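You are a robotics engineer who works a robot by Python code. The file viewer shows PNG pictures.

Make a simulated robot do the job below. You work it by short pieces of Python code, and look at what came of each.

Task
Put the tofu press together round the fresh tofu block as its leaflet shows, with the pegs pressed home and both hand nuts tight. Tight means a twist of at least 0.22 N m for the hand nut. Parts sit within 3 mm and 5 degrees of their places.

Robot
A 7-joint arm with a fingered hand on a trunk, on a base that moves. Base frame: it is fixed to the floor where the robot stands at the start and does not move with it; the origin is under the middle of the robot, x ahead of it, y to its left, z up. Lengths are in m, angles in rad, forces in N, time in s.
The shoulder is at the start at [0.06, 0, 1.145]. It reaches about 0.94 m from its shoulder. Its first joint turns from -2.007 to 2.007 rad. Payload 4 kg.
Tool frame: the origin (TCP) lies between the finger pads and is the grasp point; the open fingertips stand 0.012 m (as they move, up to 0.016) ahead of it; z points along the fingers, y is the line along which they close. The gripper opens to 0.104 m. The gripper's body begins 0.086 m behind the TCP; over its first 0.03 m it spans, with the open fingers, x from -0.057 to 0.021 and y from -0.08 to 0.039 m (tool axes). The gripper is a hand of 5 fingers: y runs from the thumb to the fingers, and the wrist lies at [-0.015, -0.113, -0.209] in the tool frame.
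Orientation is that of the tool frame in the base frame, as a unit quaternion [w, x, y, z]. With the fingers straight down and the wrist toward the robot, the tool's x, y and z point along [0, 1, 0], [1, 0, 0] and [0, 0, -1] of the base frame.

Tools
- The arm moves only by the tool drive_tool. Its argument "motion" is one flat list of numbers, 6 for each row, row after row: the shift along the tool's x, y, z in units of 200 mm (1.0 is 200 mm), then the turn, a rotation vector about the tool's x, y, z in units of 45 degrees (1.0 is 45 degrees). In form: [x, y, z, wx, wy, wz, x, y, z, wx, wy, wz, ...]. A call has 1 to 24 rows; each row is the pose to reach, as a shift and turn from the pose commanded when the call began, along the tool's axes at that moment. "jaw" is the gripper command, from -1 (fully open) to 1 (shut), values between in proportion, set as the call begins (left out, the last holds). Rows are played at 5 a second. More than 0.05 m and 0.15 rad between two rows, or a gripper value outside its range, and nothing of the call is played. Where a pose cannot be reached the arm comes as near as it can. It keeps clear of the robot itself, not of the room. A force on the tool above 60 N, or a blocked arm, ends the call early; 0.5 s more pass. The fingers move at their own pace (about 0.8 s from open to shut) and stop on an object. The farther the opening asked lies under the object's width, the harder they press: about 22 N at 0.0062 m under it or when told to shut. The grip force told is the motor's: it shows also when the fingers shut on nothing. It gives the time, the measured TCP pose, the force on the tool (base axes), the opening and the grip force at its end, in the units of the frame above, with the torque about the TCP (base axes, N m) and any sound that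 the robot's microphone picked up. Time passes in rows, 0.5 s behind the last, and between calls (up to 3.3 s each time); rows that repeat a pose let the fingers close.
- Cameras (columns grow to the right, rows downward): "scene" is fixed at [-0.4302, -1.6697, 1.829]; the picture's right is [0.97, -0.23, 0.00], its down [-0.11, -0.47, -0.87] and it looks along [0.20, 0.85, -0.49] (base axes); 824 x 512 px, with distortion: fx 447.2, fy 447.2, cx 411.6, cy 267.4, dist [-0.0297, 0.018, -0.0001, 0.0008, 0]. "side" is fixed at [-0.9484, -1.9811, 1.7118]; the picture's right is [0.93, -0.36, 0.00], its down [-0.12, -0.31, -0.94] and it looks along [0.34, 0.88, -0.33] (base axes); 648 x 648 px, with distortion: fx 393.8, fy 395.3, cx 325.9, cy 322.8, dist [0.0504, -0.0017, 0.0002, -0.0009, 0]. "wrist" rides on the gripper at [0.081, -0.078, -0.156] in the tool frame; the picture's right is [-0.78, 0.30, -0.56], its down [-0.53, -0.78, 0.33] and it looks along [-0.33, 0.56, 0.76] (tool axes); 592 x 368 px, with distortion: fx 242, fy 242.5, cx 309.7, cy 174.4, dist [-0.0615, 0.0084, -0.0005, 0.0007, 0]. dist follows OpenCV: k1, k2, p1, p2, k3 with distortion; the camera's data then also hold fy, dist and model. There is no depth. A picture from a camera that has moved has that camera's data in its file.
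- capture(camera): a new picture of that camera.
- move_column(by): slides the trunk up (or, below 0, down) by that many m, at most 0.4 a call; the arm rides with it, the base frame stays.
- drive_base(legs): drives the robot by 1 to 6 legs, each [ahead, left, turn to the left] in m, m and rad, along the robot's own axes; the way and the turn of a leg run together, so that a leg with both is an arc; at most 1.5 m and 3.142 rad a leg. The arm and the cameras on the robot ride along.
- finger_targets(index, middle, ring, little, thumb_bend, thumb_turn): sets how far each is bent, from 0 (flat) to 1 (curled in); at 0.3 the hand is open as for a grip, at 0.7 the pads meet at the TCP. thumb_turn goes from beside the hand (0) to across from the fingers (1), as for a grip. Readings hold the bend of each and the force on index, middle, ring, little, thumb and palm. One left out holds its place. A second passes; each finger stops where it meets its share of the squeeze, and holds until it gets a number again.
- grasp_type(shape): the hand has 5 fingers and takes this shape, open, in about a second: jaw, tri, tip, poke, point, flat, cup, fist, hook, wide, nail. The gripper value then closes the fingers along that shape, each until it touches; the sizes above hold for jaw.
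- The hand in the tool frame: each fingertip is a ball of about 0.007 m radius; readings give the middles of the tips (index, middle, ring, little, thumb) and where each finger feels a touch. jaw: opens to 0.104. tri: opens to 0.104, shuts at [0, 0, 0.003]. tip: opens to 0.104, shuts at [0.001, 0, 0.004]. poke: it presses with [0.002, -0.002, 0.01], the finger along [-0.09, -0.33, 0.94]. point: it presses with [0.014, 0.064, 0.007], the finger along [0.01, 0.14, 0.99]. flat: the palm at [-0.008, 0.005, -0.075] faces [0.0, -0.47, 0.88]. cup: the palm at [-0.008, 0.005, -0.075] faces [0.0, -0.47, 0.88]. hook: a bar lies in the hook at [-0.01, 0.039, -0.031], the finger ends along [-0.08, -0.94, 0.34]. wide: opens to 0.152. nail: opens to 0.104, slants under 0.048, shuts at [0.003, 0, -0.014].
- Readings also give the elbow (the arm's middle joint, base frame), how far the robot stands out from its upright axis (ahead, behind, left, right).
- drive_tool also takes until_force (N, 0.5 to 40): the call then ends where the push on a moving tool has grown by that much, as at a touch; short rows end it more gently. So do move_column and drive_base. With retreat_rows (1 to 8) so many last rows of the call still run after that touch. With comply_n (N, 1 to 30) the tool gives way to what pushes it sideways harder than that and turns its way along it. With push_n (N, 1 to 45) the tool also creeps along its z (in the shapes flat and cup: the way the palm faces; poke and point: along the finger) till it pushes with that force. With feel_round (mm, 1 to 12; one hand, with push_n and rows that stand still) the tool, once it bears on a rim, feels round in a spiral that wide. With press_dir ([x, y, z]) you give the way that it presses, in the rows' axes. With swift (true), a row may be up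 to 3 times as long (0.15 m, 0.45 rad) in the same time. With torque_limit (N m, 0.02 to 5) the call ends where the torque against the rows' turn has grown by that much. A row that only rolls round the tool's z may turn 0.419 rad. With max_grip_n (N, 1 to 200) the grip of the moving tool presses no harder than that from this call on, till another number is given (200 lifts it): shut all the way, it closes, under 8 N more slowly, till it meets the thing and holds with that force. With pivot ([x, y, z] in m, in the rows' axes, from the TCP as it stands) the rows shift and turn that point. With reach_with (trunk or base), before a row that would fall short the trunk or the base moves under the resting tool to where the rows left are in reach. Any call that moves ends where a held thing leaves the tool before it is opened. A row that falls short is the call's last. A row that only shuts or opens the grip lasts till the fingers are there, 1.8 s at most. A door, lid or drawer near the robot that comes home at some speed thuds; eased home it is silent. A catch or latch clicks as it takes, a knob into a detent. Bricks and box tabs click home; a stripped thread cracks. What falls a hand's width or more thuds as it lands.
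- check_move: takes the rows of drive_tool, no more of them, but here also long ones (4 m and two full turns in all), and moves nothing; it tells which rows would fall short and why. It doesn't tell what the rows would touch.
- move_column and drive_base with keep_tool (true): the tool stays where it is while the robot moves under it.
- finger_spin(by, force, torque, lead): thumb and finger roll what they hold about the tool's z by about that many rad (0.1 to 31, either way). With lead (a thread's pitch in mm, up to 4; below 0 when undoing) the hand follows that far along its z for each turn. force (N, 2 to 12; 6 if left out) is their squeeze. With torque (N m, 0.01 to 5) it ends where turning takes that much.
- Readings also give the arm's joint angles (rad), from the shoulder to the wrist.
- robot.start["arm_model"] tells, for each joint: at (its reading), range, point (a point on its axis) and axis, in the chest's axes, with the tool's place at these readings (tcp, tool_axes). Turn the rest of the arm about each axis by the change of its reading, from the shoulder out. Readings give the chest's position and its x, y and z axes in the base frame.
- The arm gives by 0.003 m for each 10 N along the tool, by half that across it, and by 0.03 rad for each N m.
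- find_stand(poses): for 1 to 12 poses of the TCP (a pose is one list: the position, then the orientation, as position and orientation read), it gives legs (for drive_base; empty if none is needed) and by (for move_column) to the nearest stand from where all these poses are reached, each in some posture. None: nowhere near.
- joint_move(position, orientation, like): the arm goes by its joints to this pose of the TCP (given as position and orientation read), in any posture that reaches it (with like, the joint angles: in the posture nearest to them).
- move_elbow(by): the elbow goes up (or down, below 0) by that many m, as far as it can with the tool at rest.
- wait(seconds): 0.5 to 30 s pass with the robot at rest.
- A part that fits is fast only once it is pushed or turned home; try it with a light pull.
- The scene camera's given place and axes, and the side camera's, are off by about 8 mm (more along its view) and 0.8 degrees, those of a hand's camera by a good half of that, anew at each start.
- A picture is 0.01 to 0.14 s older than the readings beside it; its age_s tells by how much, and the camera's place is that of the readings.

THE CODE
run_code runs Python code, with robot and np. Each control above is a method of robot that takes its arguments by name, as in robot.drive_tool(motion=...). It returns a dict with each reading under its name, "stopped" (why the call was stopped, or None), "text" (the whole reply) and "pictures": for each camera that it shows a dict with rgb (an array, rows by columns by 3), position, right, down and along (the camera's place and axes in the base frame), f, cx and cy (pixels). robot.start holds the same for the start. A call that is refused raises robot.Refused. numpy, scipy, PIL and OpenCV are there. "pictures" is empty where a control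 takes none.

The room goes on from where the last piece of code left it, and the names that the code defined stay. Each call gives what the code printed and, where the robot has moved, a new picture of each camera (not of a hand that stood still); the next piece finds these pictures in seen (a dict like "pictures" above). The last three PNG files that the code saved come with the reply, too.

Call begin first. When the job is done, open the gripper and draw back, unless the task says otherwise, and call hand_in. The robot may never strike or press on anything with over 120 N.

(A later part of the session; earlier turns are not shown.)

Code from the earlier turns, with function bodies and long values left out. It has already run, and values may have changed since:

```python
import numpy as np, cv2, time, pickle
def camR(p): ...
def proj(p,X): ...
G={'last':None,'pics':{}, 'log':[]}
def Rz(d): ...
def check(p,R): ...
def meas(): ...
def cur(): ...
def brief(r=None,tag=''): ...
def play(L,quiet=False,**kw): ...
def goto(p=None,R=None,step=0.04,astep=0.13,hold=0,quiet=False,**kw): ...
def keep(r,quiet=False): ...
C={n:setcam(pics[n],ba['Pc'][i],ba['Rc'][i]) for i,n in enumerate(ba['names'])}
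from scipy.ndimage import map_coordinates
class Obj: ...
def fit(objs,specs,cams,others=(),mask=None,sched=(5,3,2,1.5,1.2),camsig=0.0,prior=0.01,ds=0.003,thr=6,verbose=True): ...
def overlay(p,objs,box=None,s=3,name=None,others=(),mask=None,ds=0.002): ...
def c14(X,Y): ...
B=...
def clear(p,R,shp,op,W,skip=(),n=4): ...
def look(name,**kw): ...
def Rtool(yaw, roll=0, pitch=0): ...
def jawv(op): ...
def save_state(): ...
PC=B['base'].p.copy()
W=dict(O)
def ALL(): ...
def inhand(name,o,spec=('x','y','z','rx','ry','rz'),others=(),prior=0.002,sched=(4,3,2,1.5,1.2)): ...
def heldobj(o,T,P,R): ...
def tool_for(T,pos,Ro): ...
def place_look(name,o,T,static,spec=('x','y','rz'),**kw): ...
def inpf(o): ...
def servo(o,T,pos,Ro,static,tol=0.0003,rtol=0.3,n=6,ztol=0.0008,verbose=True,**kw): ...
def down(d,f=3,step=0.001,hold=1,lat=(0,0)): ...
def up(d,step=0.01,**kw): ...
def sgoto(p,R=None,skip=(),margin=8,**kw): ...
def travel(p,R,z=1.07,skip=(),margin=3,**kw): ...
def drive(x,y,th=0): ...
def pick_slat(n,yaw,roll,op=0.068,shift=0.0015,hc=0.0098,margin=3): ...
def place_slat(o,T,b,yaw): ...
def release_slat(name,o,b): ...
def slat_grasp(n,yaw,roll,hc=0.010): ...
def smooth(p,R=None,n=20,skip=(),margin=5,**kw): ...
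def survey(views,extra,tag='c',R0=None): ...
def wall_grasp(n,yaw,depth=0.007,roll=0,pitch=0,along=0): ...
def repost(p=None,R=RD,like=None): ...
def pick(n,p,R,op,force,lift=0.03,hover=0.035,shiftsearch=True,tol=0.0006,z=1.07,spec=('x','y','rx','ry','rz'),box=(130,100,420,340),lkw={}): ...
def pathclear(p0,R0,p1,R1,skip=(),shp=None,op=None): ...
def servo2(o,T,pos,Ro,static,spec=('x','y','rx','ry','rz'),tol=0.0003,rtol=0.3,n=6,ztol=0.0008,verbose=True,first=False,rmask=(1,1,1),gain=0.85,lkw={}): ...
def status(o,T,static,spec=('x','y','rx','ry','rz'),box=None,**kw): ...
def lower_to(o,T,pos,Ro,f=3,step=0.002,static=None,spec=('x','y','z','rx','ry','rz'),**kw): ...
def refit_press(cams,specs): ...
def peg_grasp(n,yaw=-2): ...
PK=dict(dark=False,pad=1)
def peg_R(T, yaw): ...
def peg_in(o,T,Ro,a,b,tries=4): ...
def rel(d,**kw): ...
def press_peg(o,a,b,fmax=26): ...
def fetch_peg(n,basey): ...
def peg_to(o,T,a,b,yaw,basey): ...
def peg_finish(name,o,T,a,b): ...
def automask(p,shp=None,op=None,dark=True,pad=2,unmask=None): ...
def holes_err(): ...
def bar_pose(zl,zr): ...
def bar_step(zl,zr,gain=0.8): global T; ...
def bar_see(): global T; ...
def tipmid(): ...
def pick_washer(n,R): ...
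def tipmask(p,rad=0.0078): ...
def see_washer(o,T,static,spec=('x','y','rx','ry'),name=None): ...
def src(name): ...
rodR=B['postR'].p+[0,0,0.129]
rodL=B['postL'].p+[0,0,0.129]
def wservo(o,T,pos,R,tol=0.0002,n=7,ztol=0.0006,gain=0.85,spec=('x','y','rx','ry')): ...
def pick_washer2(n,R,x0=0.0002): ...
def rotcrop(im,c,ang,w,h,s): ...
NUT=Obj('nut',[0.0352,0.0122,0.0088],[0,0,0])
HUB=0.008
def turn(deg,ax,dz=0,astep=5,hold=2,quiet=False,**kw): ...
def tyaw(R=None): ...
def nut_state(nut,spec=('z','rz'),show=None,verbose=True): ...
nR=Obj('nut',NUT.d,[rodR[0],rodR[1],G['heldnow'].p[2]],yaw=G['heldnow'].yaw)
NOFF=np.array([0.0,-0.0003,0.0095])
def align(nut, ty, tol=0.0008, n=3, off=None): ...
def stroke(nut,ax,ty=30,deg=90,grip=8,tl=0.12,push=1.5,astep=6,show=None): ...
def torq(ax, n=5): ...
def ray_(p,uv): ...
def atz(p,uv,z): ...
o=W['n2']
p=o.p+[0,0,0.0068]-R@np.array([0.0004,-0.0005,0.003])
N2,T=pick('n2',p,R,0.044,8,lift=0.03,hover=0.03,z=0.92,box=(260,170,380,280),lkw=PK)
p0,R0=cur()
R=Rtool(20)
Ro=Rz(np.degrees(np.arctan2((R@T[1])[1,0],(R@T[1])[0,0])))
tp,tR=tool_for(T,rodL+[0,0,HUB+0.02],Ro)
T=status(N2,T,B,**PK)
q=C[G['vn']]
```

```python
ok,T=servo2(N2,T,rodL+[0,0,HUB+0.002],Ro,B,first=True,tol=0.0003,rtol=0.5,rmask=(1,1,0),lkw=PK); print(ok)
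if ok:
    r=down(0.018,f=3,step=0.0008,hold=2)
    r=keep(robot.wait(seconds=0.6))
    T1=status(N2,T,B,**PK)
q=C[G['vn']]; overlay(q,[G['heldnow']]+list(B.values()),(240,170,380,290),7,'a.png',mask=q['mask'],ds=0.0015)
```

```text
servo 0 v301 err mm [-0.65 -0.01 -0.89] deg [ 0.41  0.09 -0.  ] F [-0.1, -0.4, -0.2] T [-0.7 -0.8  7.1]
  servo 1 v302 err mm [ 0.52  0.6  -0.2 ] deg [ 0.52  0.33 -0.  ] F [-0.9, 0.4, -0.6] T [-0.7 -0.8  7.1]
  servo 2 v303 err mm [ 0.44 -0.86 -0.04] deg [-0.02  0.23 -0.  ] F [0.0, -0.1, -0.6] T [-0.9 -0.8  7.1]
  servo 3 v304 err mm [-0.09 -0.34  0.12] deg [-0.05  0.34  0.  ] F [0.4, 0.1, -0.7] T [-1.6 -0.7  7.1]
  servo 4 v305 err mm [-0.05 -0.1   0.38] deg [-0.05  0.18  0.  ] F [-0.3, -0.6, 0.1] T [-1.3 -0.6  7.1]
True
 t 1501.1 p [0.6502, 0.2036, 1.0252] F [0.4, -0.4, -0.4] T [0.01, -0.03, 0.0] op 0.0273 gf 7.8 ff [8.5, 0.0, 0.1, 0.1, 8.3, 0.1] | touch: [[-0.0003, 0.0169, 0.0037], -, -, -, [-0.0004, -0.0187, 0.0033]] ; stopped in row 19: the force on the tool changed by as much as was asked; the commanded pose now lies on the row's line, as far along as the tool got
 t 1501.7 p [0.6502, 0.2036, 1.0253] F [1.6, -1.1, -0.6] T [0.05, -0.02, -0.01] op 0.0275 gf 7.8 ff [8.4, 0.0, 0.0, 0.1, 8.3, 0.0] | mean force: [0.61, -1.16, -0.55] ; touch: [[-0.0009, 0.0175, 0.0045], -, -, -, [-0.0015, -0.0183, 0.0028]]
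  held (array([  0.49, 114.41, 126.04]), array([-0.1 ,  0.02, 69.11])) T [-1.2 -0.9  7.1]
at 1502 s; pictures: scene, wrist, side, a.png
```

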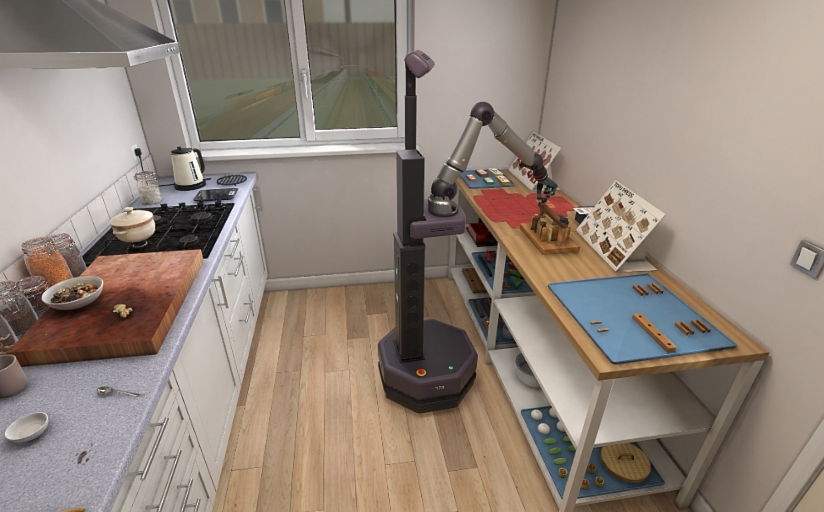

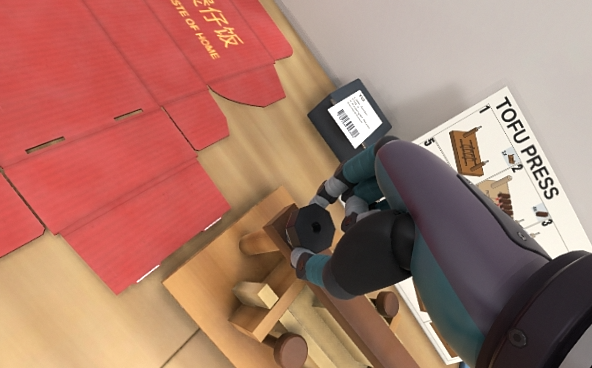

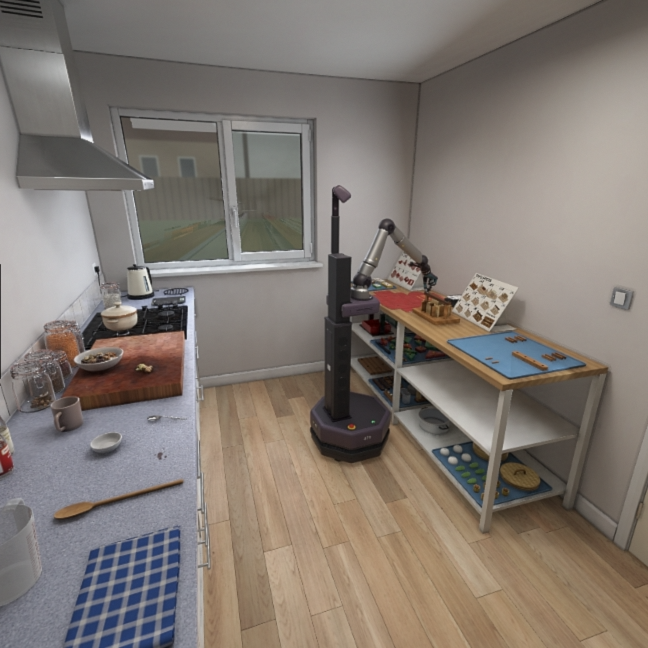

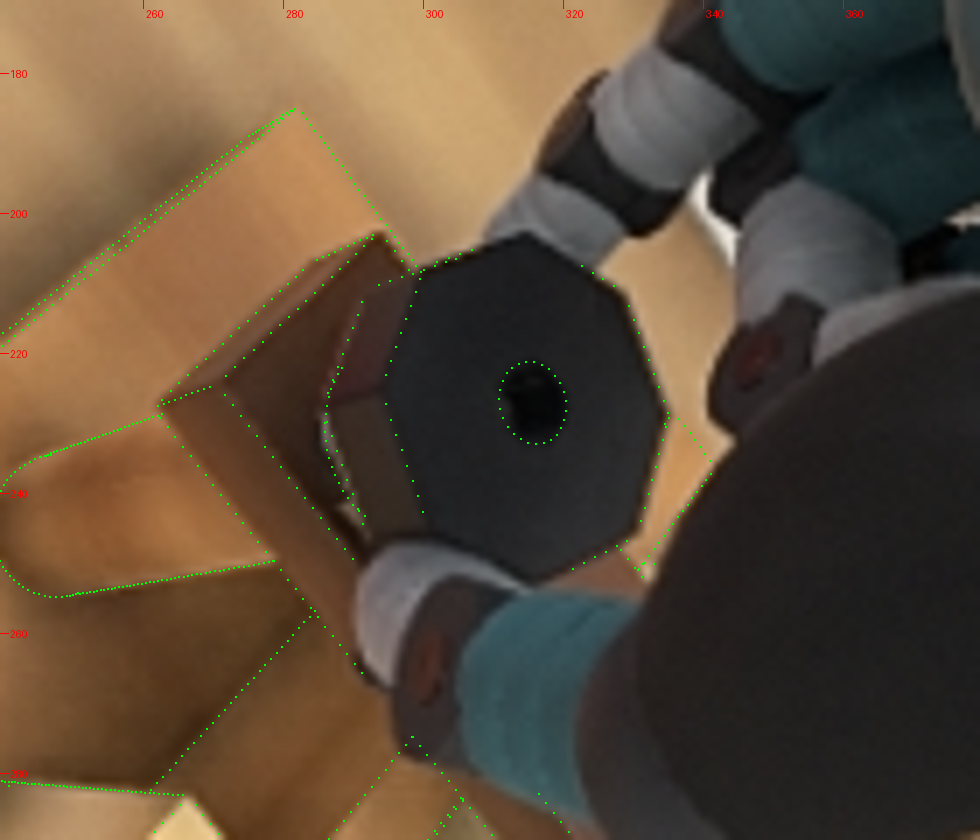

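```python
T=T1
r=turn(80,rodL,astep=4,push_n=2,torque_limit=0.15)
T1=status(N2,T,B,**PK)
nL=Obj('nut',NUT.d,[rodL[0],rodL[1],G['heldnow'].p[2]+0.0007],yaw=G['heldnow'].yaw)
p0,R0=cur(); r=play([(p0+[0,0,0.0005],R0)]*4,jaw=jawv(0.048)); G['held']=None
nut_state(nL)
p0,R0=cur(); goto(nL.p-R0@NOFF,R0,step=0.002,quiet=True,hold=1)
r=turn(-90,rodL,astep=7)
nut_state(nL); nut_state(nL.copy(),spec=('x','y','rx','ry','rz'))
for i in range(4):
    r,d=stroke(nL,rodL,ty=20,show='a.png')
    if r['stopped']: print(r['text']); break
```

```text
t 1506.3 p [0.6508, 0.2019, 1.0243] F [-0.1, -1.9, 2.1] T [-0.01, 0.0, 0.02] op 0.0259 gf 7.8 ff [9.8, 0.0, 0.1, 0.0, 8.1, 0.0] | mean force: [-0.67, -1.6, 2.32] ; touch: [[-0.0002, 0.0171, 0.0037], -, -, -, [-0.0007, -0.0183, 0.0033]]
  held (array([ -0.11, 114.22, 125.76]), array([ -0.47,   0.35, -10.77])) T [-1.5 -0.6  7.1]
 t 1508.1 p [0.6509, 0.2037, 1.0259] F [0.4, 0.0, 0.5] T [0.0, 0.02, 0.01] op 0.0481 gf 0.1 ff [0.0, 0.1, 0.1, 0.0, 0.0, 0.0] | mean force: [0.11, 0.11, 0.15]
  nut (array([ -0.1 , 114.92, 126.44]), array([  0.  ,   0.  , -10.51])) yaw -14.1 med 0.26 159 in tool [-1.7 -1.2  6.8]
 t 1512.0 p [0.6486, 0.2044, 1.0289] F [0.0, 0.3, 0.1] T [-0.02, 0.02, 0.01] op 0.0478 gf 0.0 ff [0.1, 0.0, 0.0, 0.0, 0.1, 0.0] | mean force: [-0.31, 0.37, 0.08]
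  nut (array([ -0.1 , 114.92, 126.27]), array([  0.  ,   0.  , -10.01])) yaw -13.6 med 0.25 164 in tool [-0.9  0.4 10. ]
  nut (array([ -0.14, 114.81, 126.27]), array([ 0.1 , -0.25, -9.56])) yaw -13.2 med 0.16 164 in tool [-1.   0.3 10. ]
stroke 32->-58 F0 [0.69, 0.04, 0.04] F [-0.02, -1.54, 1.97] Tq [-0.02, -0.01, 0.02] ff [8.8, 0.0, 0.0, 0.0, 7.7, 0.0] None []
  nut (array([ -0.1 , 114.92, 126.21]), array([  0.  ,   0.  , -98.77])) yaw -102.4 med 0.44 160 in tool [-0.  -0.3  9.8]
stroke 33->-58 F0 [1.06, 0.78, -0.09] F [1.37, -0.96, 2.03] Tq [0.01, -0.02, 0.04] ff [9.6, 0.1, 0.0, 0.0, 8.0, 0.0] None []
  nut (array([ -0.1 , 114.92, 125.65]), array([  0.  ,   0.  , 171.85])) yaw 168.2 med 0.31 164 in tool [-1.4 -0.5  7.9]
stroke 34->-57 F0 [0.81, -0.09, 0.1] F [-0.03, -0.8, 2.47] Tq [0.01, 0.06, 0.04] ff [8.3, 0.1, 0.1, 0.0, 7.3, 0.1] None []
  nut (array([ -0.1 , 114.92, 125.39]), array([ 0.  ,  0.  , 83.02])) yaw 79.4 med 0.24 155 in tool [-0.2 -0.6  8. ]
stroke 35->-55 F0 [0.42, 0.41, 0.05] F [-0.69, -0.6, 1.85] Tq [-0.02, 0.0, 0.03] ff [8.2, 0.1, 0.0, 0.0, 7.2, 0.0] None []
  nut (array([ -0.1 , 114.92, 125.35]), array([ 0.  ,  0.  , -6.15])) yaw -9.8 med 0.30 155 in tool [ 0.1 -0.1  7.9]
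at 1558 s; pictures: scene, wrist, side, a.png
```

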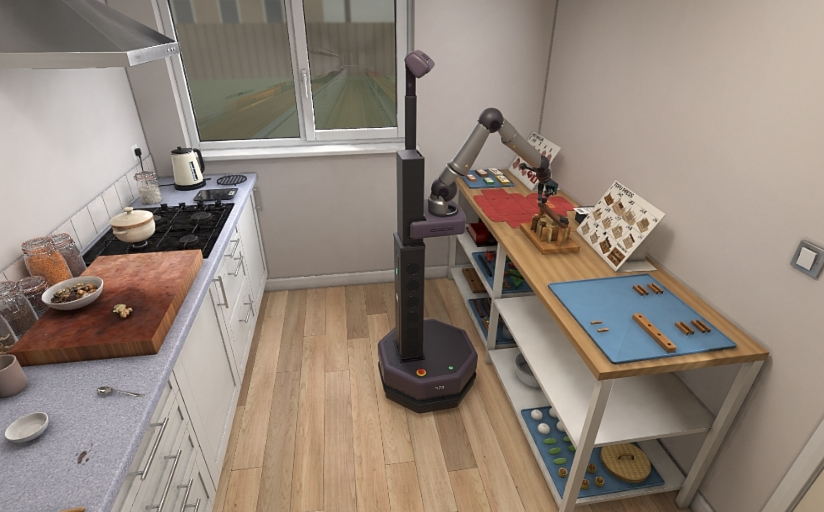

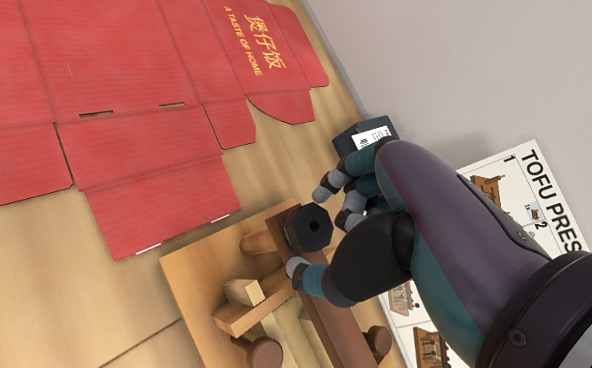

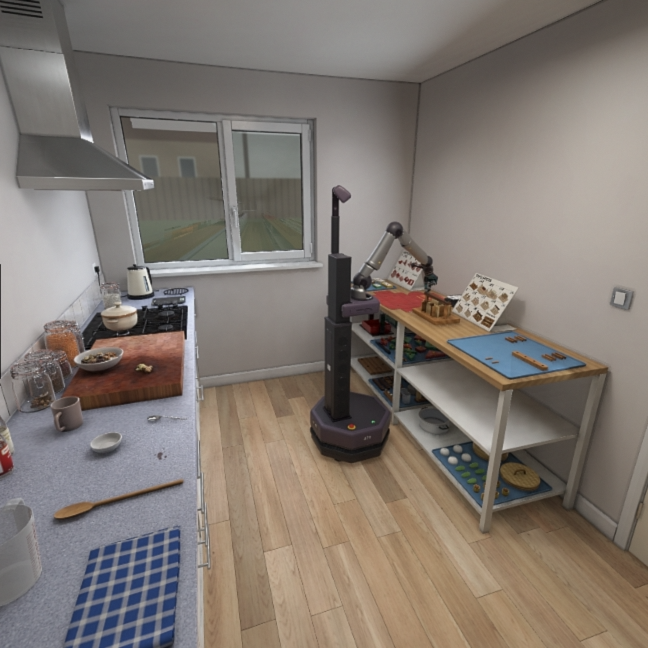

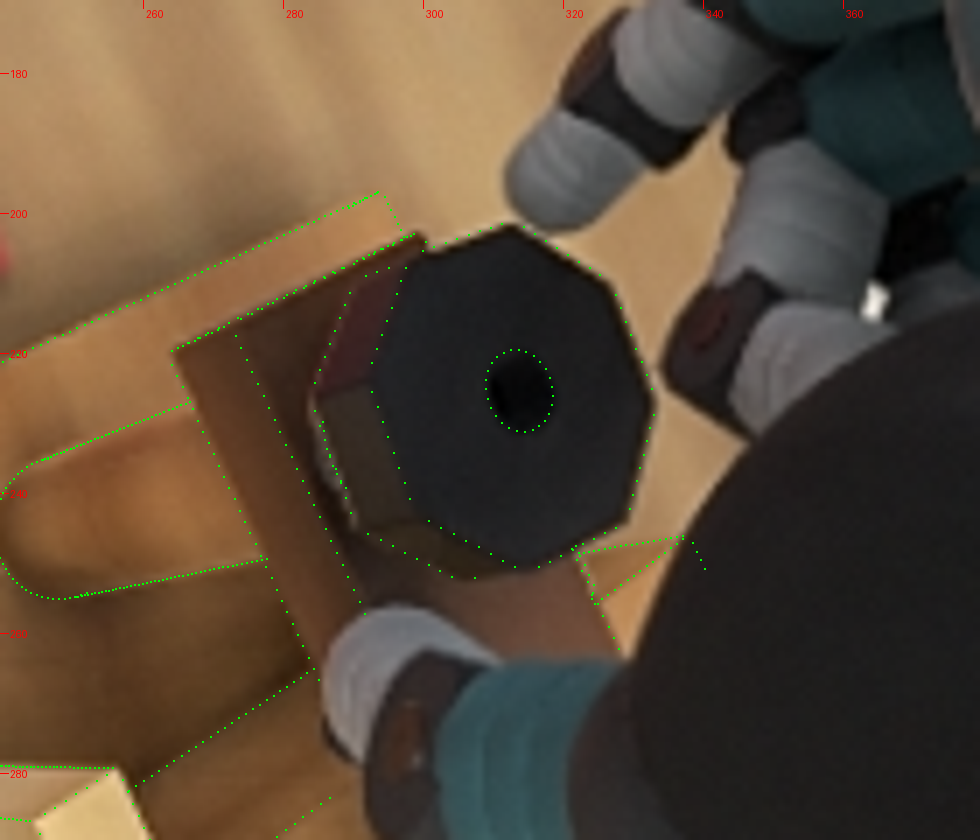

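```python
for i in range(11):
    r,d=stroke(nL,rodL,ty=20,show='a.png')
    if r['stopped']: print(r['text']); break
    if r['ft_torque'][2]>0.085 and nL.p[2]-PC[2]<0.123: break
```

```text
stroke 36->-55 F0 [0.57, 0.0, 0.18] F [-0.38, -0.96, 2.26] Tq [-0.03, -0.02, -0.01] ff [7.6, 0.0, 0.0, 0.1, 6.8, 0.1] None []
  nut (array([ -0.1 , 114.92, 124.74]), array([  0. ,   0. , -95.6])) yaw -99.2 med 0.27 160 in tool [ 0.4 -1.1  8.4]
stroke 36->-54 F0 [0.5, 0.02, -0.02] F [0.4, -0.37, 3.0] Tq [-0.03, -0.01, 0.02] ff [8.9, 0.0, 0.1, 0.0, 7.9, 0.1] None []
  nut (array([ -0.1 , 114.92, 124.61]), array([  0.  ,   0.  , 174.91])) yaw 171.3 med 0.35 157 in tool [-0.2  1.2  8.6]
stroke 37->-53 F0 [0.91, 0.75, 0.16] F [0.2, -2.6, 1.98] Tq [-0.1, -0.03, 0.06] ff [9.4, 0.1, 0.0, 0.1, 6.5, 0.1] None []
  nut (array([ -0.1 , 114.92, 124.2 ]), array([ 0.  ,  0.  , 85.54])) yaw 81.9 med 0.33 161 in tool [-0.4  0.9  8.2]
stroke 37->-53 F0 [0.37, 0.27, 0.34] F [-0.87, -2.5, 2.32] Tq [-0.02, 0.0, 0.01] ff [9.3, 0.0, 0.0, 0.0, 7.4, 0.0] None []
  nut (array([ -0.1 , 114.92, 123.8 ]), array([ 0.  ,  0.  , -4.23])) yaw -7.8 med 0.37 155 in tool [-0.7  0.9  7.7]
stroke 37->-53 F0 [0.53, 0.49, 0.11] F [-0.34, -2.0, 2.2] Tq [-0.05, -0.02, 0.04] ff [9.3, 0.1, 0.1, 0.0, 7.7, 0.1] None []
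  nut (array([ -0.1 , 114.92, 123.45]), array([  0.  ,   0.  , -93.51])) yaw -97.1 med 0.33 152 in tool [-0.9  0.3  7.7]
stroke 38->-52 F0 [0.04, 0.22, 0.07] F [0.04, 0.62, 2.14] Tq [-0.02, -0.01, 0.04] ff [8.2, 0.0, 0.1, 0.0, 7.8, 0.0] None []
  nut (array([ -0.1 , 114.92, 123.1 ]), array([  0.  ,   0.  , 176.82])) yaw 173.2 med 0.42 153 in tool [-1.1  0.9  8.4]
stroke 38->-52 F0 [0.55, 0.02, 0.01] F [0.14, -0.91, 1.93] Tq [0.01, 0.0, 0.03] ff [7.6, 0.1, 0.0, 0.1, 7.0, 0.0] None []
  nut (array([ -0.1 , 114.92, 122.8 ]), array([ 0.  ,  0.  , 87.51])) yaw 83.9 med 0.27 157 in tool [-0.8  0.   8.8]
stroke 39->-51 F0 [0.97, 0.47, -0.13] F [0.64, -0.3, 2.04] Tq [-0.03, 0.02, 0.05] ff [8.4, 0.1, 0.0, 0.0, 7.5, 0.0] None []
  nut (array([ -0.1 , 114.92, 122.36]), array([ 0.  ,  0.  , -2.19])) yaw -5.8 med 0.33 155 in tool [-1.5  0.   8.5]
stroke 40->-51 F0 [0.84, 0.69, -0.02] F [0.45, -0.74, 2.39] Tq [0.03, -0.01, 0.03] ff [8.8, 0.0, 0.0, 0.1, 7.7, 0.1] None []
  nut (array([ -0.1 , 114.92, 122.24]), array([  0.  ,   0.  , -91.24])) yaw -94.9 med 0.29 154 in tool [-0.3 -0.4  8.2]
stroke 40->-50 F0 [1.13, 0.56, 0.21] F [2.58, -2.08, 2.05] Tq [-0.01, -0.07, 0.05] ff [9.7, 0.0, 0.1, 0.0, 6.2, 0.0] None []
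  nut (array([ -0.1 , 114.92, 122.1 ]), array([  0. ,   0. , 179.4])) yaw 175.8 med 0.25 150 in tool [-0.7 -1.8  8. ]
stroke 41->-49 F0 [0.31, 0.15, 0.05] F [0.17, 0.33, 2.24] Tq [0.02, 0.0, 0.09] ff [7.8, 0.0, 0.1, 0.1, 8.0, 0.0] None []
  nut (array([ -0.1 , 114.92, 121.75]), array([ 0.  ,  0.  , 90.58])) yaw 87.0 med 0.33 157 in tool [-0.7 -0.3  8.9]
at 1681 s; pictures: scene, wrist, side, a.png
```

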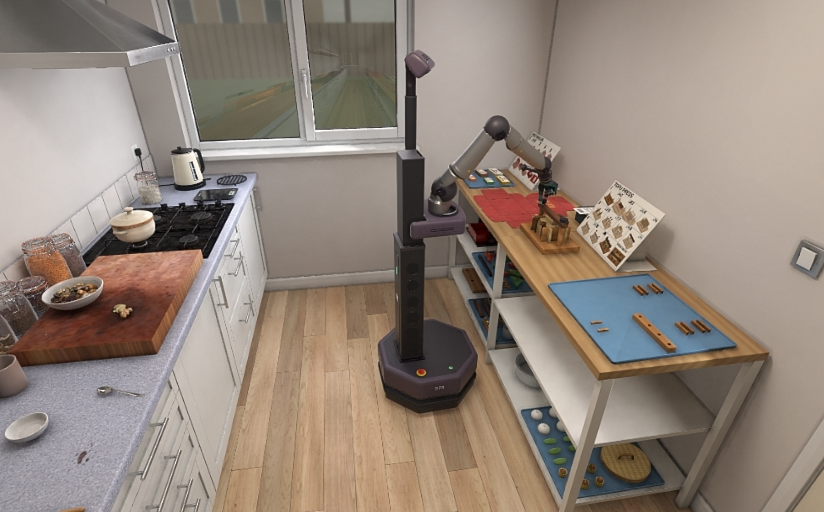

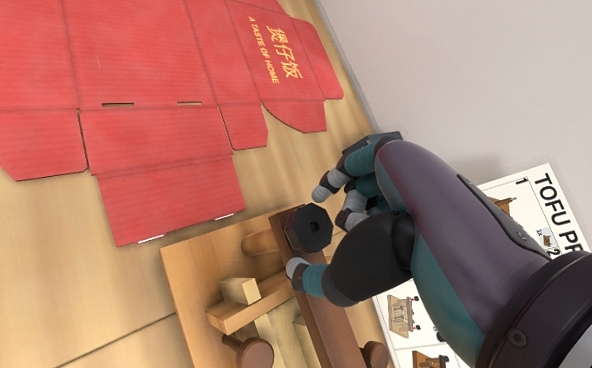

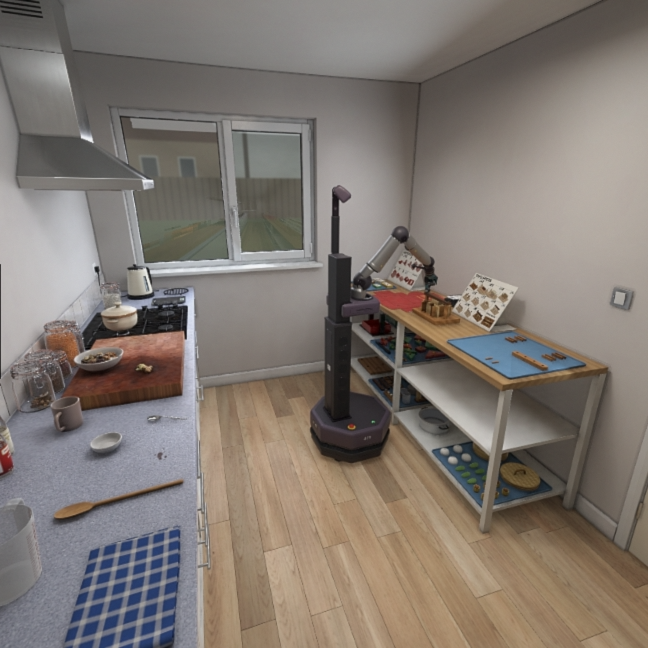

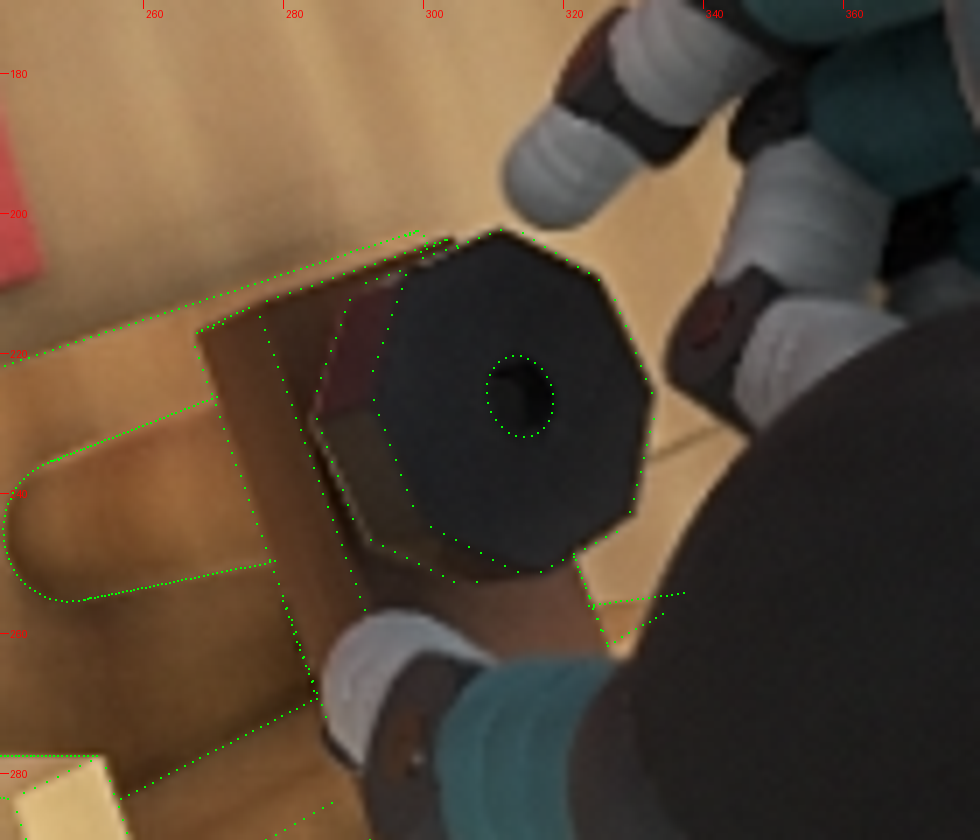

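```python
y0=align(nL,40); print(y0)
t0,F,_=torq(rodL,6); print('free',round(t0,3),F)
p0,R0=cur(); r=play([(p0,R0)]*5,jaw=1,max_grip_n=18)
for i in range(13):
    r=turn(8,rodL,dz=0.00002,astep=2,hold=1,quiet=True,torque_limit=0.17)
    ex=[l for l in r['text'].split('\n') if 'sound' in l or 'hear' in l]
    t,F,s=torq(rodL,5); print('yaw %.1f'%tyaw(),'Tz %.3f'%t,np.round(F,1),s,r['finger forces'],r['stopped'],ex)
    if t>0.312 or r['stopped'] or ex: break
nL.R=Rz(tyaw()-y0)@nL.R
t,F,s=torq(rodL,6); print('Tz',t,s)
p=nut_state(nL,show='a.png'); print('vs reading',(p['P']-meas()[0])*1000, 'nut rel tool yaw',(nL.yaw-tyaw(p['R'])+22.5)%45-22.5)
```

```text
41.95930850945821
free -0.005 [ 0.0833 -0.1333  0.05  ]
 t 1686.6 p [0.6484, 0.204, 1.0224] F [2.8, -0.5, -0.2] T [0.05, -0.07, -0.01] op 0.0299 gf 18.3 ff [17.1, 0.1, 0.0, 0.0, 16.4, 0.0] | mean force: [0.95, 0.03, -0.01] ; touch: [[0.0012, 0.018, 0.0042], -, -, -, [0.0008, -0.0167, 0.0029]]
yaw 32.9 Tz 0.096 [ 2.2 -0.8  0.2] [0.06 0.09 0.13 0.11 0.12] [16.7, 0.0, 0.1, 0.1, 15.7, 0.0] None []
yaw 25.1 Tz 0.140 [ 3.4 -2.7  0.4] [0.18 0.14 0.13 0.17 0.13] [17.0, 0.1, 0.0, 0.1, 16.0, 0.0] None []
yaw 17.2 Tz 0.142 [ 2.3 -3.4 -1.2] [0.15 0.17 0.12 0.14 0.18] [17.0, 0.1, 0.1, 0.0, 16.5, 0.0] None []
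yaw 9.3 Tz 0.178 [-0.2 -4.2 -0.1] [0.21 0.19 0.17 0.15 0.21] [16.5, 0.0, 0.0, 0.0, 17.9, 0.0] None []
yaw 1.3 Tz 0.208 [-0.2 -4.4 -0.1] [0.2  0.24 0.18 0.23 0.23] [16.7, 0.0, 0.1, 0.1, 17.7, 0.0] None []
yaw -6.5 Tz 0.238 [ 1.2 -2.8  0.2] [0.23 0.27 0.24 0.23 0.25] [18.4, 0.1, 0.1, 0.1, 16.1, 0.1] None []
yaw -14.8 Tz 0.198 [ 1.7 -3.7 -0.1] [0.28 0.25 0.19 0.16 0.14] [18.4, 0.1, 0.0, 0.1, 16.4, 0.1] None []
yaw -22.4 Tz 0.289 [ 1.9  0.6 -0.3] [0.33 0.29 0.26 0.29 0.29] [18.9, 0.0, 0.0, 0.0, 17.0, 0.0] None []
yaw -30.5 Tz 0.354 [ 1.3 -0.1  0.1] [0.37 0.37 0.35 0.35 0.35] [20.0, 0.1, 0.0, 0.1, 18.3, 0.0] None []
Tz 0.3502583966530579 [0.33 0.37 0.36 0.37 0.34 0.36]
  nut (array([ -0.1 , 114.92, 122.23]), array([ 0.  ,  0.  , 18.17])) yaw 14.6 med 0.36 119 in tool [-1.2 -0.3  8.7]
vs reading [-0.8628 -1.5546  0.2446] nut rel tool yaw 0.07826858654934199
at 1725 s; pictures: scene, wrist, side, a.png
```

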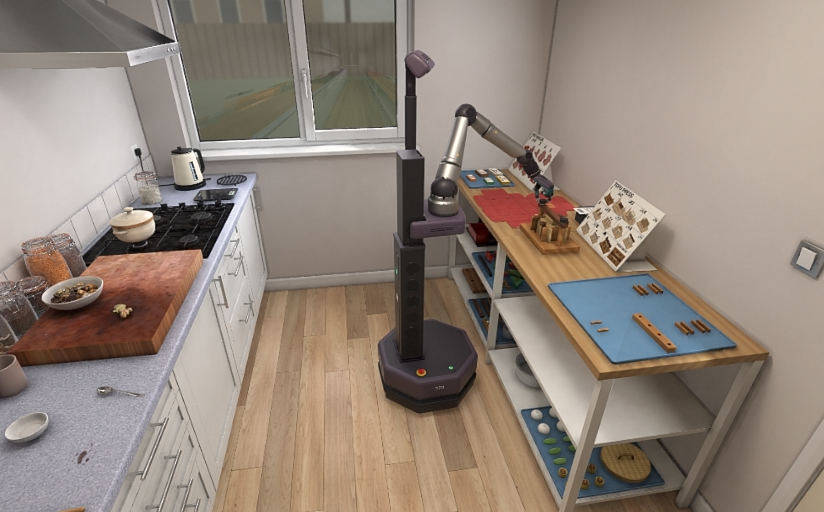

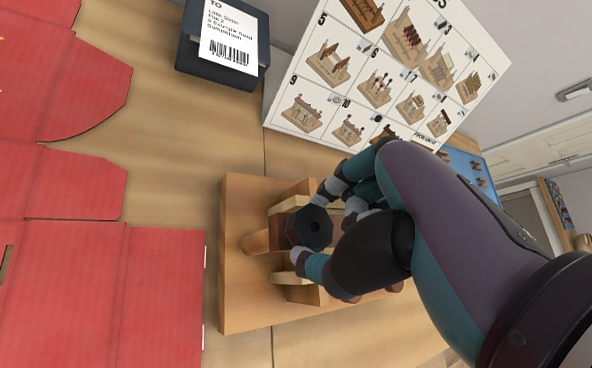

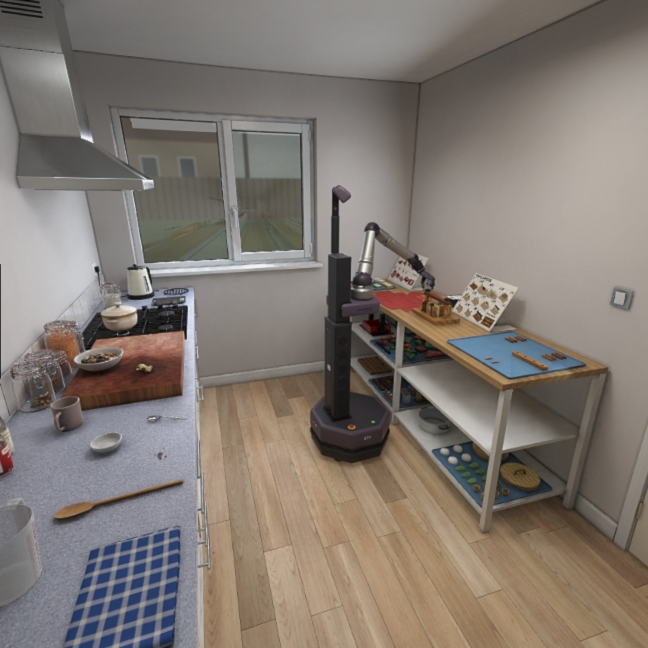

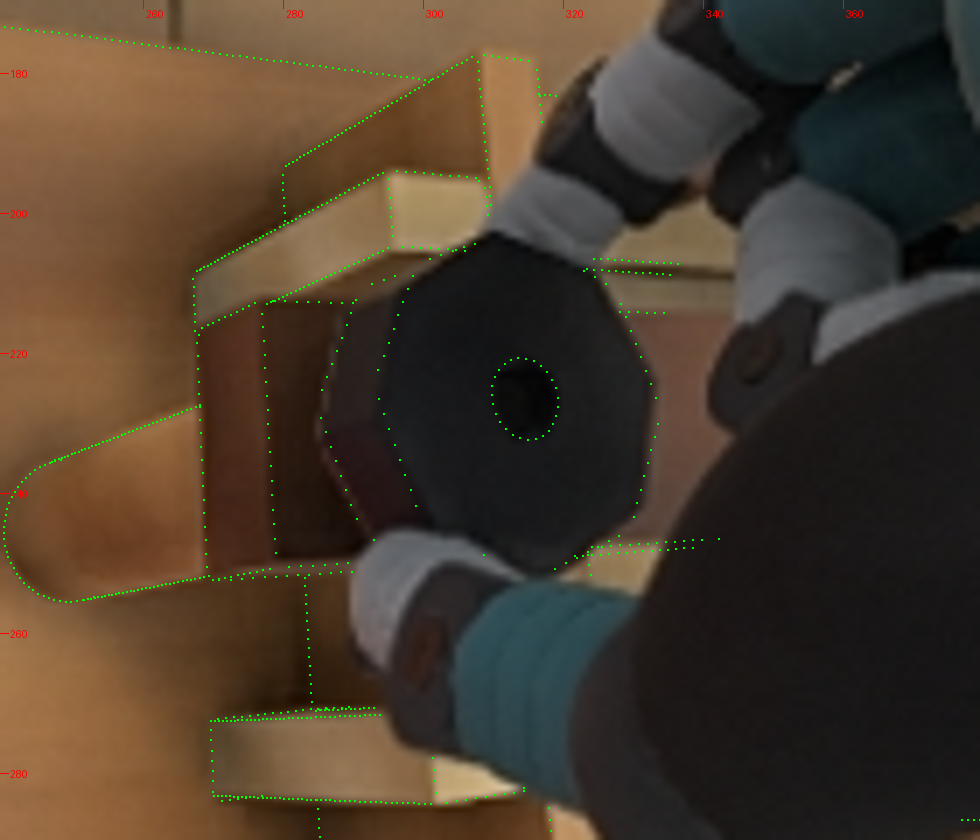

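```python
p0,R0=cur(); r=play([(p0,R0)]*5,jaw=jawv(0.05))
for i in range(3): nut_state(nL)
p0,R0=cur(); r=goto(p0+[0,0,0.04],R0,step=0.008,hold=1,until_force=4)
for i in range(2): nut_state(nL,show='a.png')
B['nL']=W['nL']=nL; save_state()
p0,R0=cur(); sgoto([p0[0],p0[1],1.10],R0,quiet=True,margin=3)
sgoto([0.58,0.14,1.10],Rtool(0),quiet=True)
drive(0.062,-0.06)
R=Rtool(-73.6)
sgoto(nR.p+[0,0,0.085],R,quiet=True); sgoto(nR.p+[0,0,0.0496],R,quiet=True,hold=2,step=0.01)
for i in range(3): nut_state(nR,show='b.png')
```

```text
t 1727.4 p [0.6502, 0.2052, 1.0217] F [-0.9, -0.2, 0.0] T [0.01, 0.0, 0.03] op 0.05 gf 0.1 ff [0.1, 0.0, 0.0, 0.0, 0.1, 0.0] | mean force: [0.42, -0.09, -0.17]
  nut (array([ -0.1 , 114.92, 122.13]), array([ 0.  ,  0.  , 18.38])) yaw 14.8 med 0.42 154 in tool [-1.7 -0.1  8.3]
  nut (array([ -0.1 , 114.92, 122.08]), array([ 0.  ,  0.  , 18.56])) yaw 14.9 med 0.46 152 in tool [-1.7 -0.1  8.4]
  nut (array([ -0.1 , 114.92, 122.14]), array([ 0.  ,  0.  , 18.73])) yaw 15.1 med 0.42 155 in tool [-1.7 -0.1  8.3]
 t 1729.5 p [0.6489, 0.2039, 1.0623] F [-0.4, 0.4, -0.2] T [0.0, -0.01, -0.02] op 0.05 gf 0.1 ff [0.1, 0.0, 0.0, 0.0, 0.0, 0.1] | 
  nut (array([ -0.1 , 114.92, 122.15]), array([ 0.  ,  0.  , 18.97])) yaw 15.3 med 0.34 155 in tool [-0.4  0.  48. ]
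  nut (array([ -0.1 , 114.92, 122.16]), array([ 0.  ,  0.  , 19.22])) yaw 15.6 med 0.34 153 in tool [-0.4  0.  48.1]
base [0.0643, -0.0614, -0.006] None
  nut (array([   0.05, -114.84,  122.22]), array([ 0.  ,  0.  , 67.66])) yaw 64.0 med 0.41 158 in tool [-0.4 -2.1 49.8]
  nut (array([   0.05, -114.84,  122.24]), array([ 0. ,  0. , 68.2])) yaw 64.6 med 0.40 160 in tool [-0.4 -2.1 49.8]
  nut (array([   0.05, -114.84,  122.22]), array([ 0.  ,  0.  , 68.82])) yaw 65.2 med 0.39 161 in tool [-0.4 -2.  49.9]
at 1738 s; pictures: scene, wrist, side, a.png, b.png
```

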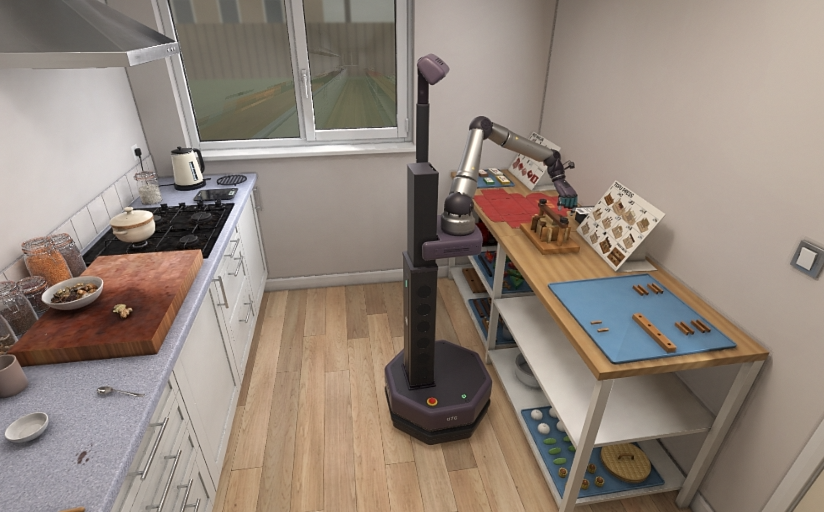

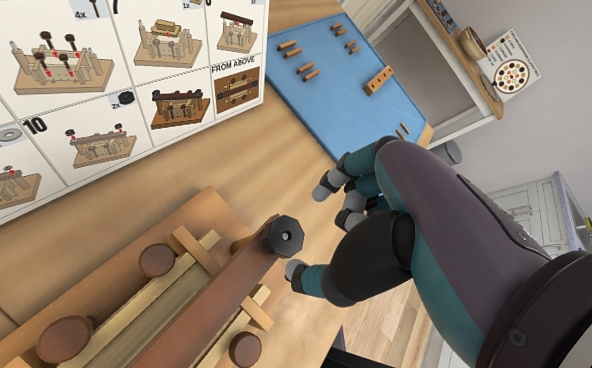

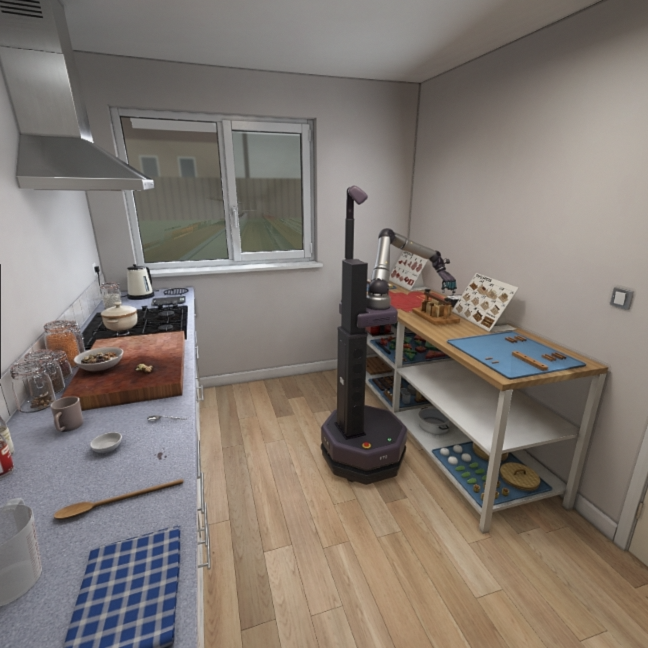

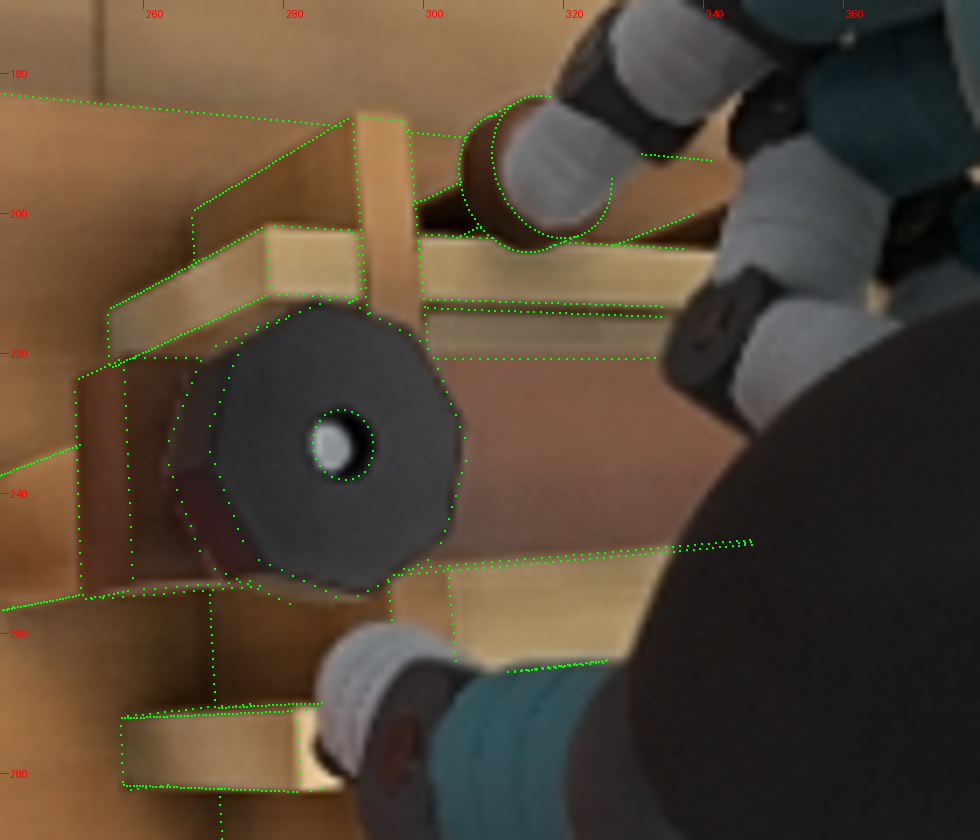

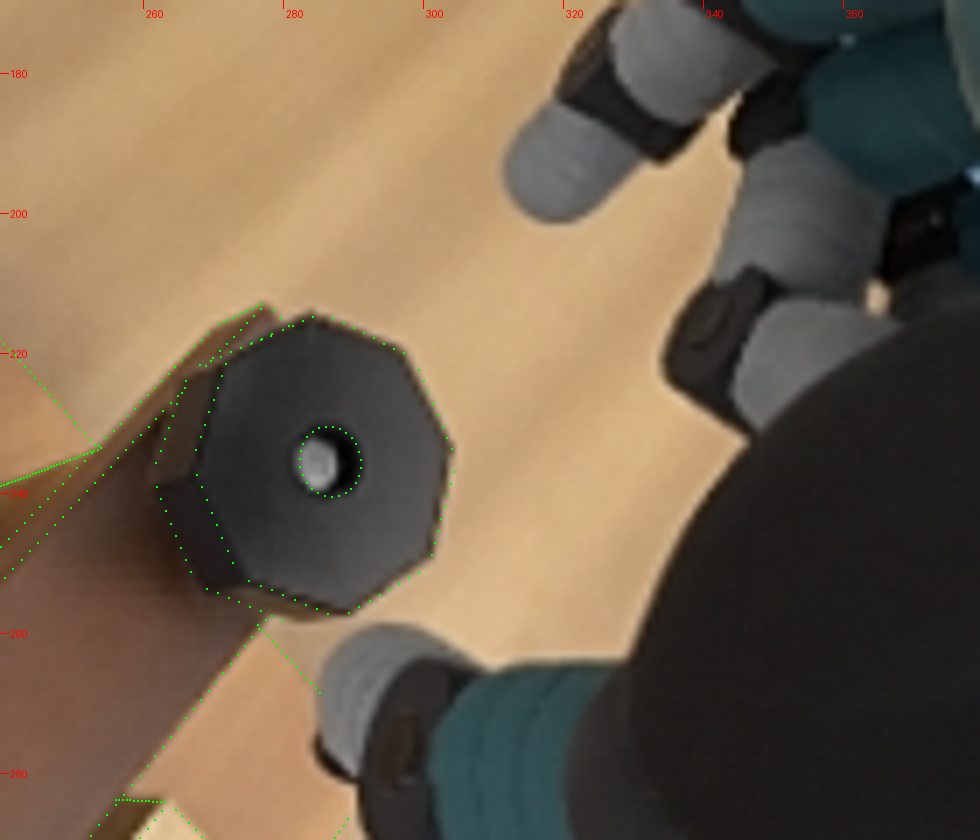

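```python
def nutfit(nm,nut):
    n=nut.copy(); st={k:v for k,v in B.items() if v is not nut}
    for it in range(3):
        f=fit({'n':n},{'n':['x','y','rz']},{nm:C[nm]},others=list(st.values()),sched=(2.5,2,1.5,1.2),prior=0.1,ds=0.0012,verbose=False,thr=4)
    return n,np.median(np.abs(f['e']))
for k in range(286,G['k']+1):
    nm='v%d'%k
    if nm not in C: continue
    p=C[nm]
    for tag,nut in(('R',nR),('L',nL)):
        if np.linalg.norm((p['P']-nut.p)[:2])<0.01 and ((tag=='R' and k>=290) or (tag=='L' and k>=G['k']-9)):
            n,e=nutfit(nm,nut); print(nm,tag,'t',p.get('t'),'dz %.0f'%((p['P']-nut.p)[2]*1000),'tool yaw %.1f'%tyaw(p['R']),'yaw %.2f'%n.yaw,'med %.2f'%e,inpf(n)[0])
```

```text
v290 R t 1398.7 dz 9 tool yaw 3.6 yaw 51.07 med 0.14 [   0.01 -114.97  122.22]
v291 R t 1416.3 dz 9 tool yaw -26.0 yaw 68.89 med 0.20 [   0.09 -114.99  122.22]
v292 R t 1440.5 dz 10 tool yaw -73.6 yaw 69.83 med 0.31 [   0.08 -115.05  122.22]
v293 R t 1445.5 dz 10 tool yaw -74.2 yaw 70.75 med 0.24 [   0.09 -114.89  122.22]
v294 R t 1445.5 dz 10 tool yaw -74.2 yaw 70.73 med 0.21 [   0.08 -114.9   122.22]
v295 R t 1450.2 dz 50 tool yaw -74.2 yaw 70.42 med 0.18 [   0.14 -114.97  122.22]
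v356 L t 1681.3 dz 8 tool yaw 40.9 yaw 2.57 med 0.23 [ -0.53 114.77 122.16]
v357 L t 1724.9 dz 9 tool yaw -30.5 yaw 26.14 med 0.29 [ -0.19 114.99 122.16]
v358 L t 1727.4 dz 8 tool yaw -31.1 yaw 26.68 med 0.23 [ -0.05 115.33 122.16]
v359 L t 1727.4 dz 8 tool yaw -31.1 yaw 26.64 med 0.25 [ -0.04 115.33 122.16]
v360 L t 1727.4 dz 8 tool yaw -31.1 yaw 26.69 med 0.25 [ -0.06 115.35 122.16]
v361 L t 1729.5 dz 48 tool yaw -31.1 yaw 26.86 med 0.30 [ -0.16 114.83 122.16]
v362 L t 1729.5 dz 48 tool yaw -31.1 yaw 26.94 med 0.30 [ -0.14 114.83 122.16]
v363 R t 1738.2 dz 50 tool yaw -73.5 yaw 70.71 med 0.17 [   0.26 -114.74  122.22]
v364 R t 1738.2 dz 50 tool yaw -73.5 yaw 70.72 med 0.18 [   0.25 -114.76  122.22]
v365 R t 1738.2 dz 50 tool yaw -73.5 yaw 70.73 med 0.18 [   0.25 -114.75  122.22]
at 1738 s; pictures: none, as the robot has not moved
```

```python
nR.R=Rz(70.7); nL.R=Rz(26.8)
R=Rtool(70.7-90)
sgoto(nR.p+[0,0,0.045],R,quiet=True,hold=1)
nut_state(nR,verbose=False); nR.R=Rz(70.7)
r=goto(nR.p-R@NOFF+[0,0,0.015],R,step=0.008,hold=1,quiet=True); nut_state(nR,verbose=False)
r=goto(nR.p-R@NOFF,R,step=0.004,hold=2,quiet=True,until_force=3); assert not r['stopped']
nut_state(nR,verbose=False); y0=align(nR,-19,tol=0.0006)
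nut_state(nR); print('before',nutfit(G['vn'],nR)[0].yaw)
p0,R0=cur(); r=play([(p0,R0)]*5,jaw=1,max_grip_n=18)
for i in range(8):
    r=turn(1.2,rodR,astep=0.6,hold=1,quiet=True)
    t,F,s=torq(rodR,4); print('yaw %.1f'%tyaw(),'Tz %.3f'%t,np.round(F,1),s,r['finger forces'],r['stopped'])
    if t>0.265: break
t,F,s=torq(rodR,5); print('Tz',t,s)
p0,R0=cur(); r=play([(p0,R0)]*5,jaw=jawv(0.05))
nut_state(nR); print('after',nutfit(G['vn'],nR)[0].yaw)
```

```text
nut (array([   0.05, -114.84,  122.34]), array([ 0.  ,  0.  , 74.08])) yaw 70.5 med 0.34 142 in tool [ 0.2 -0.   9.4]
before 69.95245495969887
 t 1745.9 p [0.6346, -0.027, 1.0225] F [2.7, 0.6, 1.5] T [0.0, 0.01, 0.09] op 0.0269 gf 17.4 ff [18.8, 0.1, 0.0, 0.0, 16.9, 0.1] | mean force: [0.89, -0.01, -0.14] ; touch: [[-0.001, 0.0172, 0.0039], -, -, -, [0.0, -0.0185, 0.0025]]
yaw -20.5 Tz 0.036 [0.  0.6 0.4] [0.04 0.03 0.04 0.03] [17.2, 0.0, 0.1, 0.0, 17.4, 0.0] None
yaw -21.6 Tz 0.097 [1.  2.5 0.1] [0.12 0.09 0.1  0.07] [17.7, 0.0, 0.0, 0.1, 17.5, 0.0] None
yaw -22.8 Tz 0.151 [ 1.4  2.3 -0.2] [0.14 0.15 0.15 0.16] [18.4, 0.0, 0.0, 0.1, 17.5, 0.0] None
yaw -24.0 Tz 0.219 [1.6 2.1 0.1] [0.22 0.23 0.19 0.23] [18.7, 0.0, 0.0, 0.0, 17.6, 0.0] None
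yaw -25.2 Tz 0.245 [4.2 1.5 0.3] [0.24 0.26 0.25 0.24] [19.6, 0.0, 0.1, 0.0, 16.8, 0.1] None
yaw -26.1 Tz 0.319 [5.  1.  0.3] [0.36 0.34 0.28 0.31] [20.2, 0.1, 0.1, 0.0, 16.6, 0.0] None
Tz 0.33823625932768026 [0.36 0.36 0.31 0.34 0.33]
 t 1767.2 p [0.6339, -0.026, 1.023] F [0.0, -0.8, 0.6] T [0.04, 0.01, -0.01] op 0.0505 gf 0.0 ff [0.1, 0.0, 0.0, 0.0, 0.0, 0.0] | mean force: [0.59, 0.46, -0.06]
  nut (array([   0.05, -114.84,  122.4 ]), array([ 0.  ,  0.  , 73.87])) yaw 70.3 med 0.17 147 in tool [ 0.7 -0.1  9.4]
after 69.91268783291325
at 1767 s; pictures: scene, wrist, side
```

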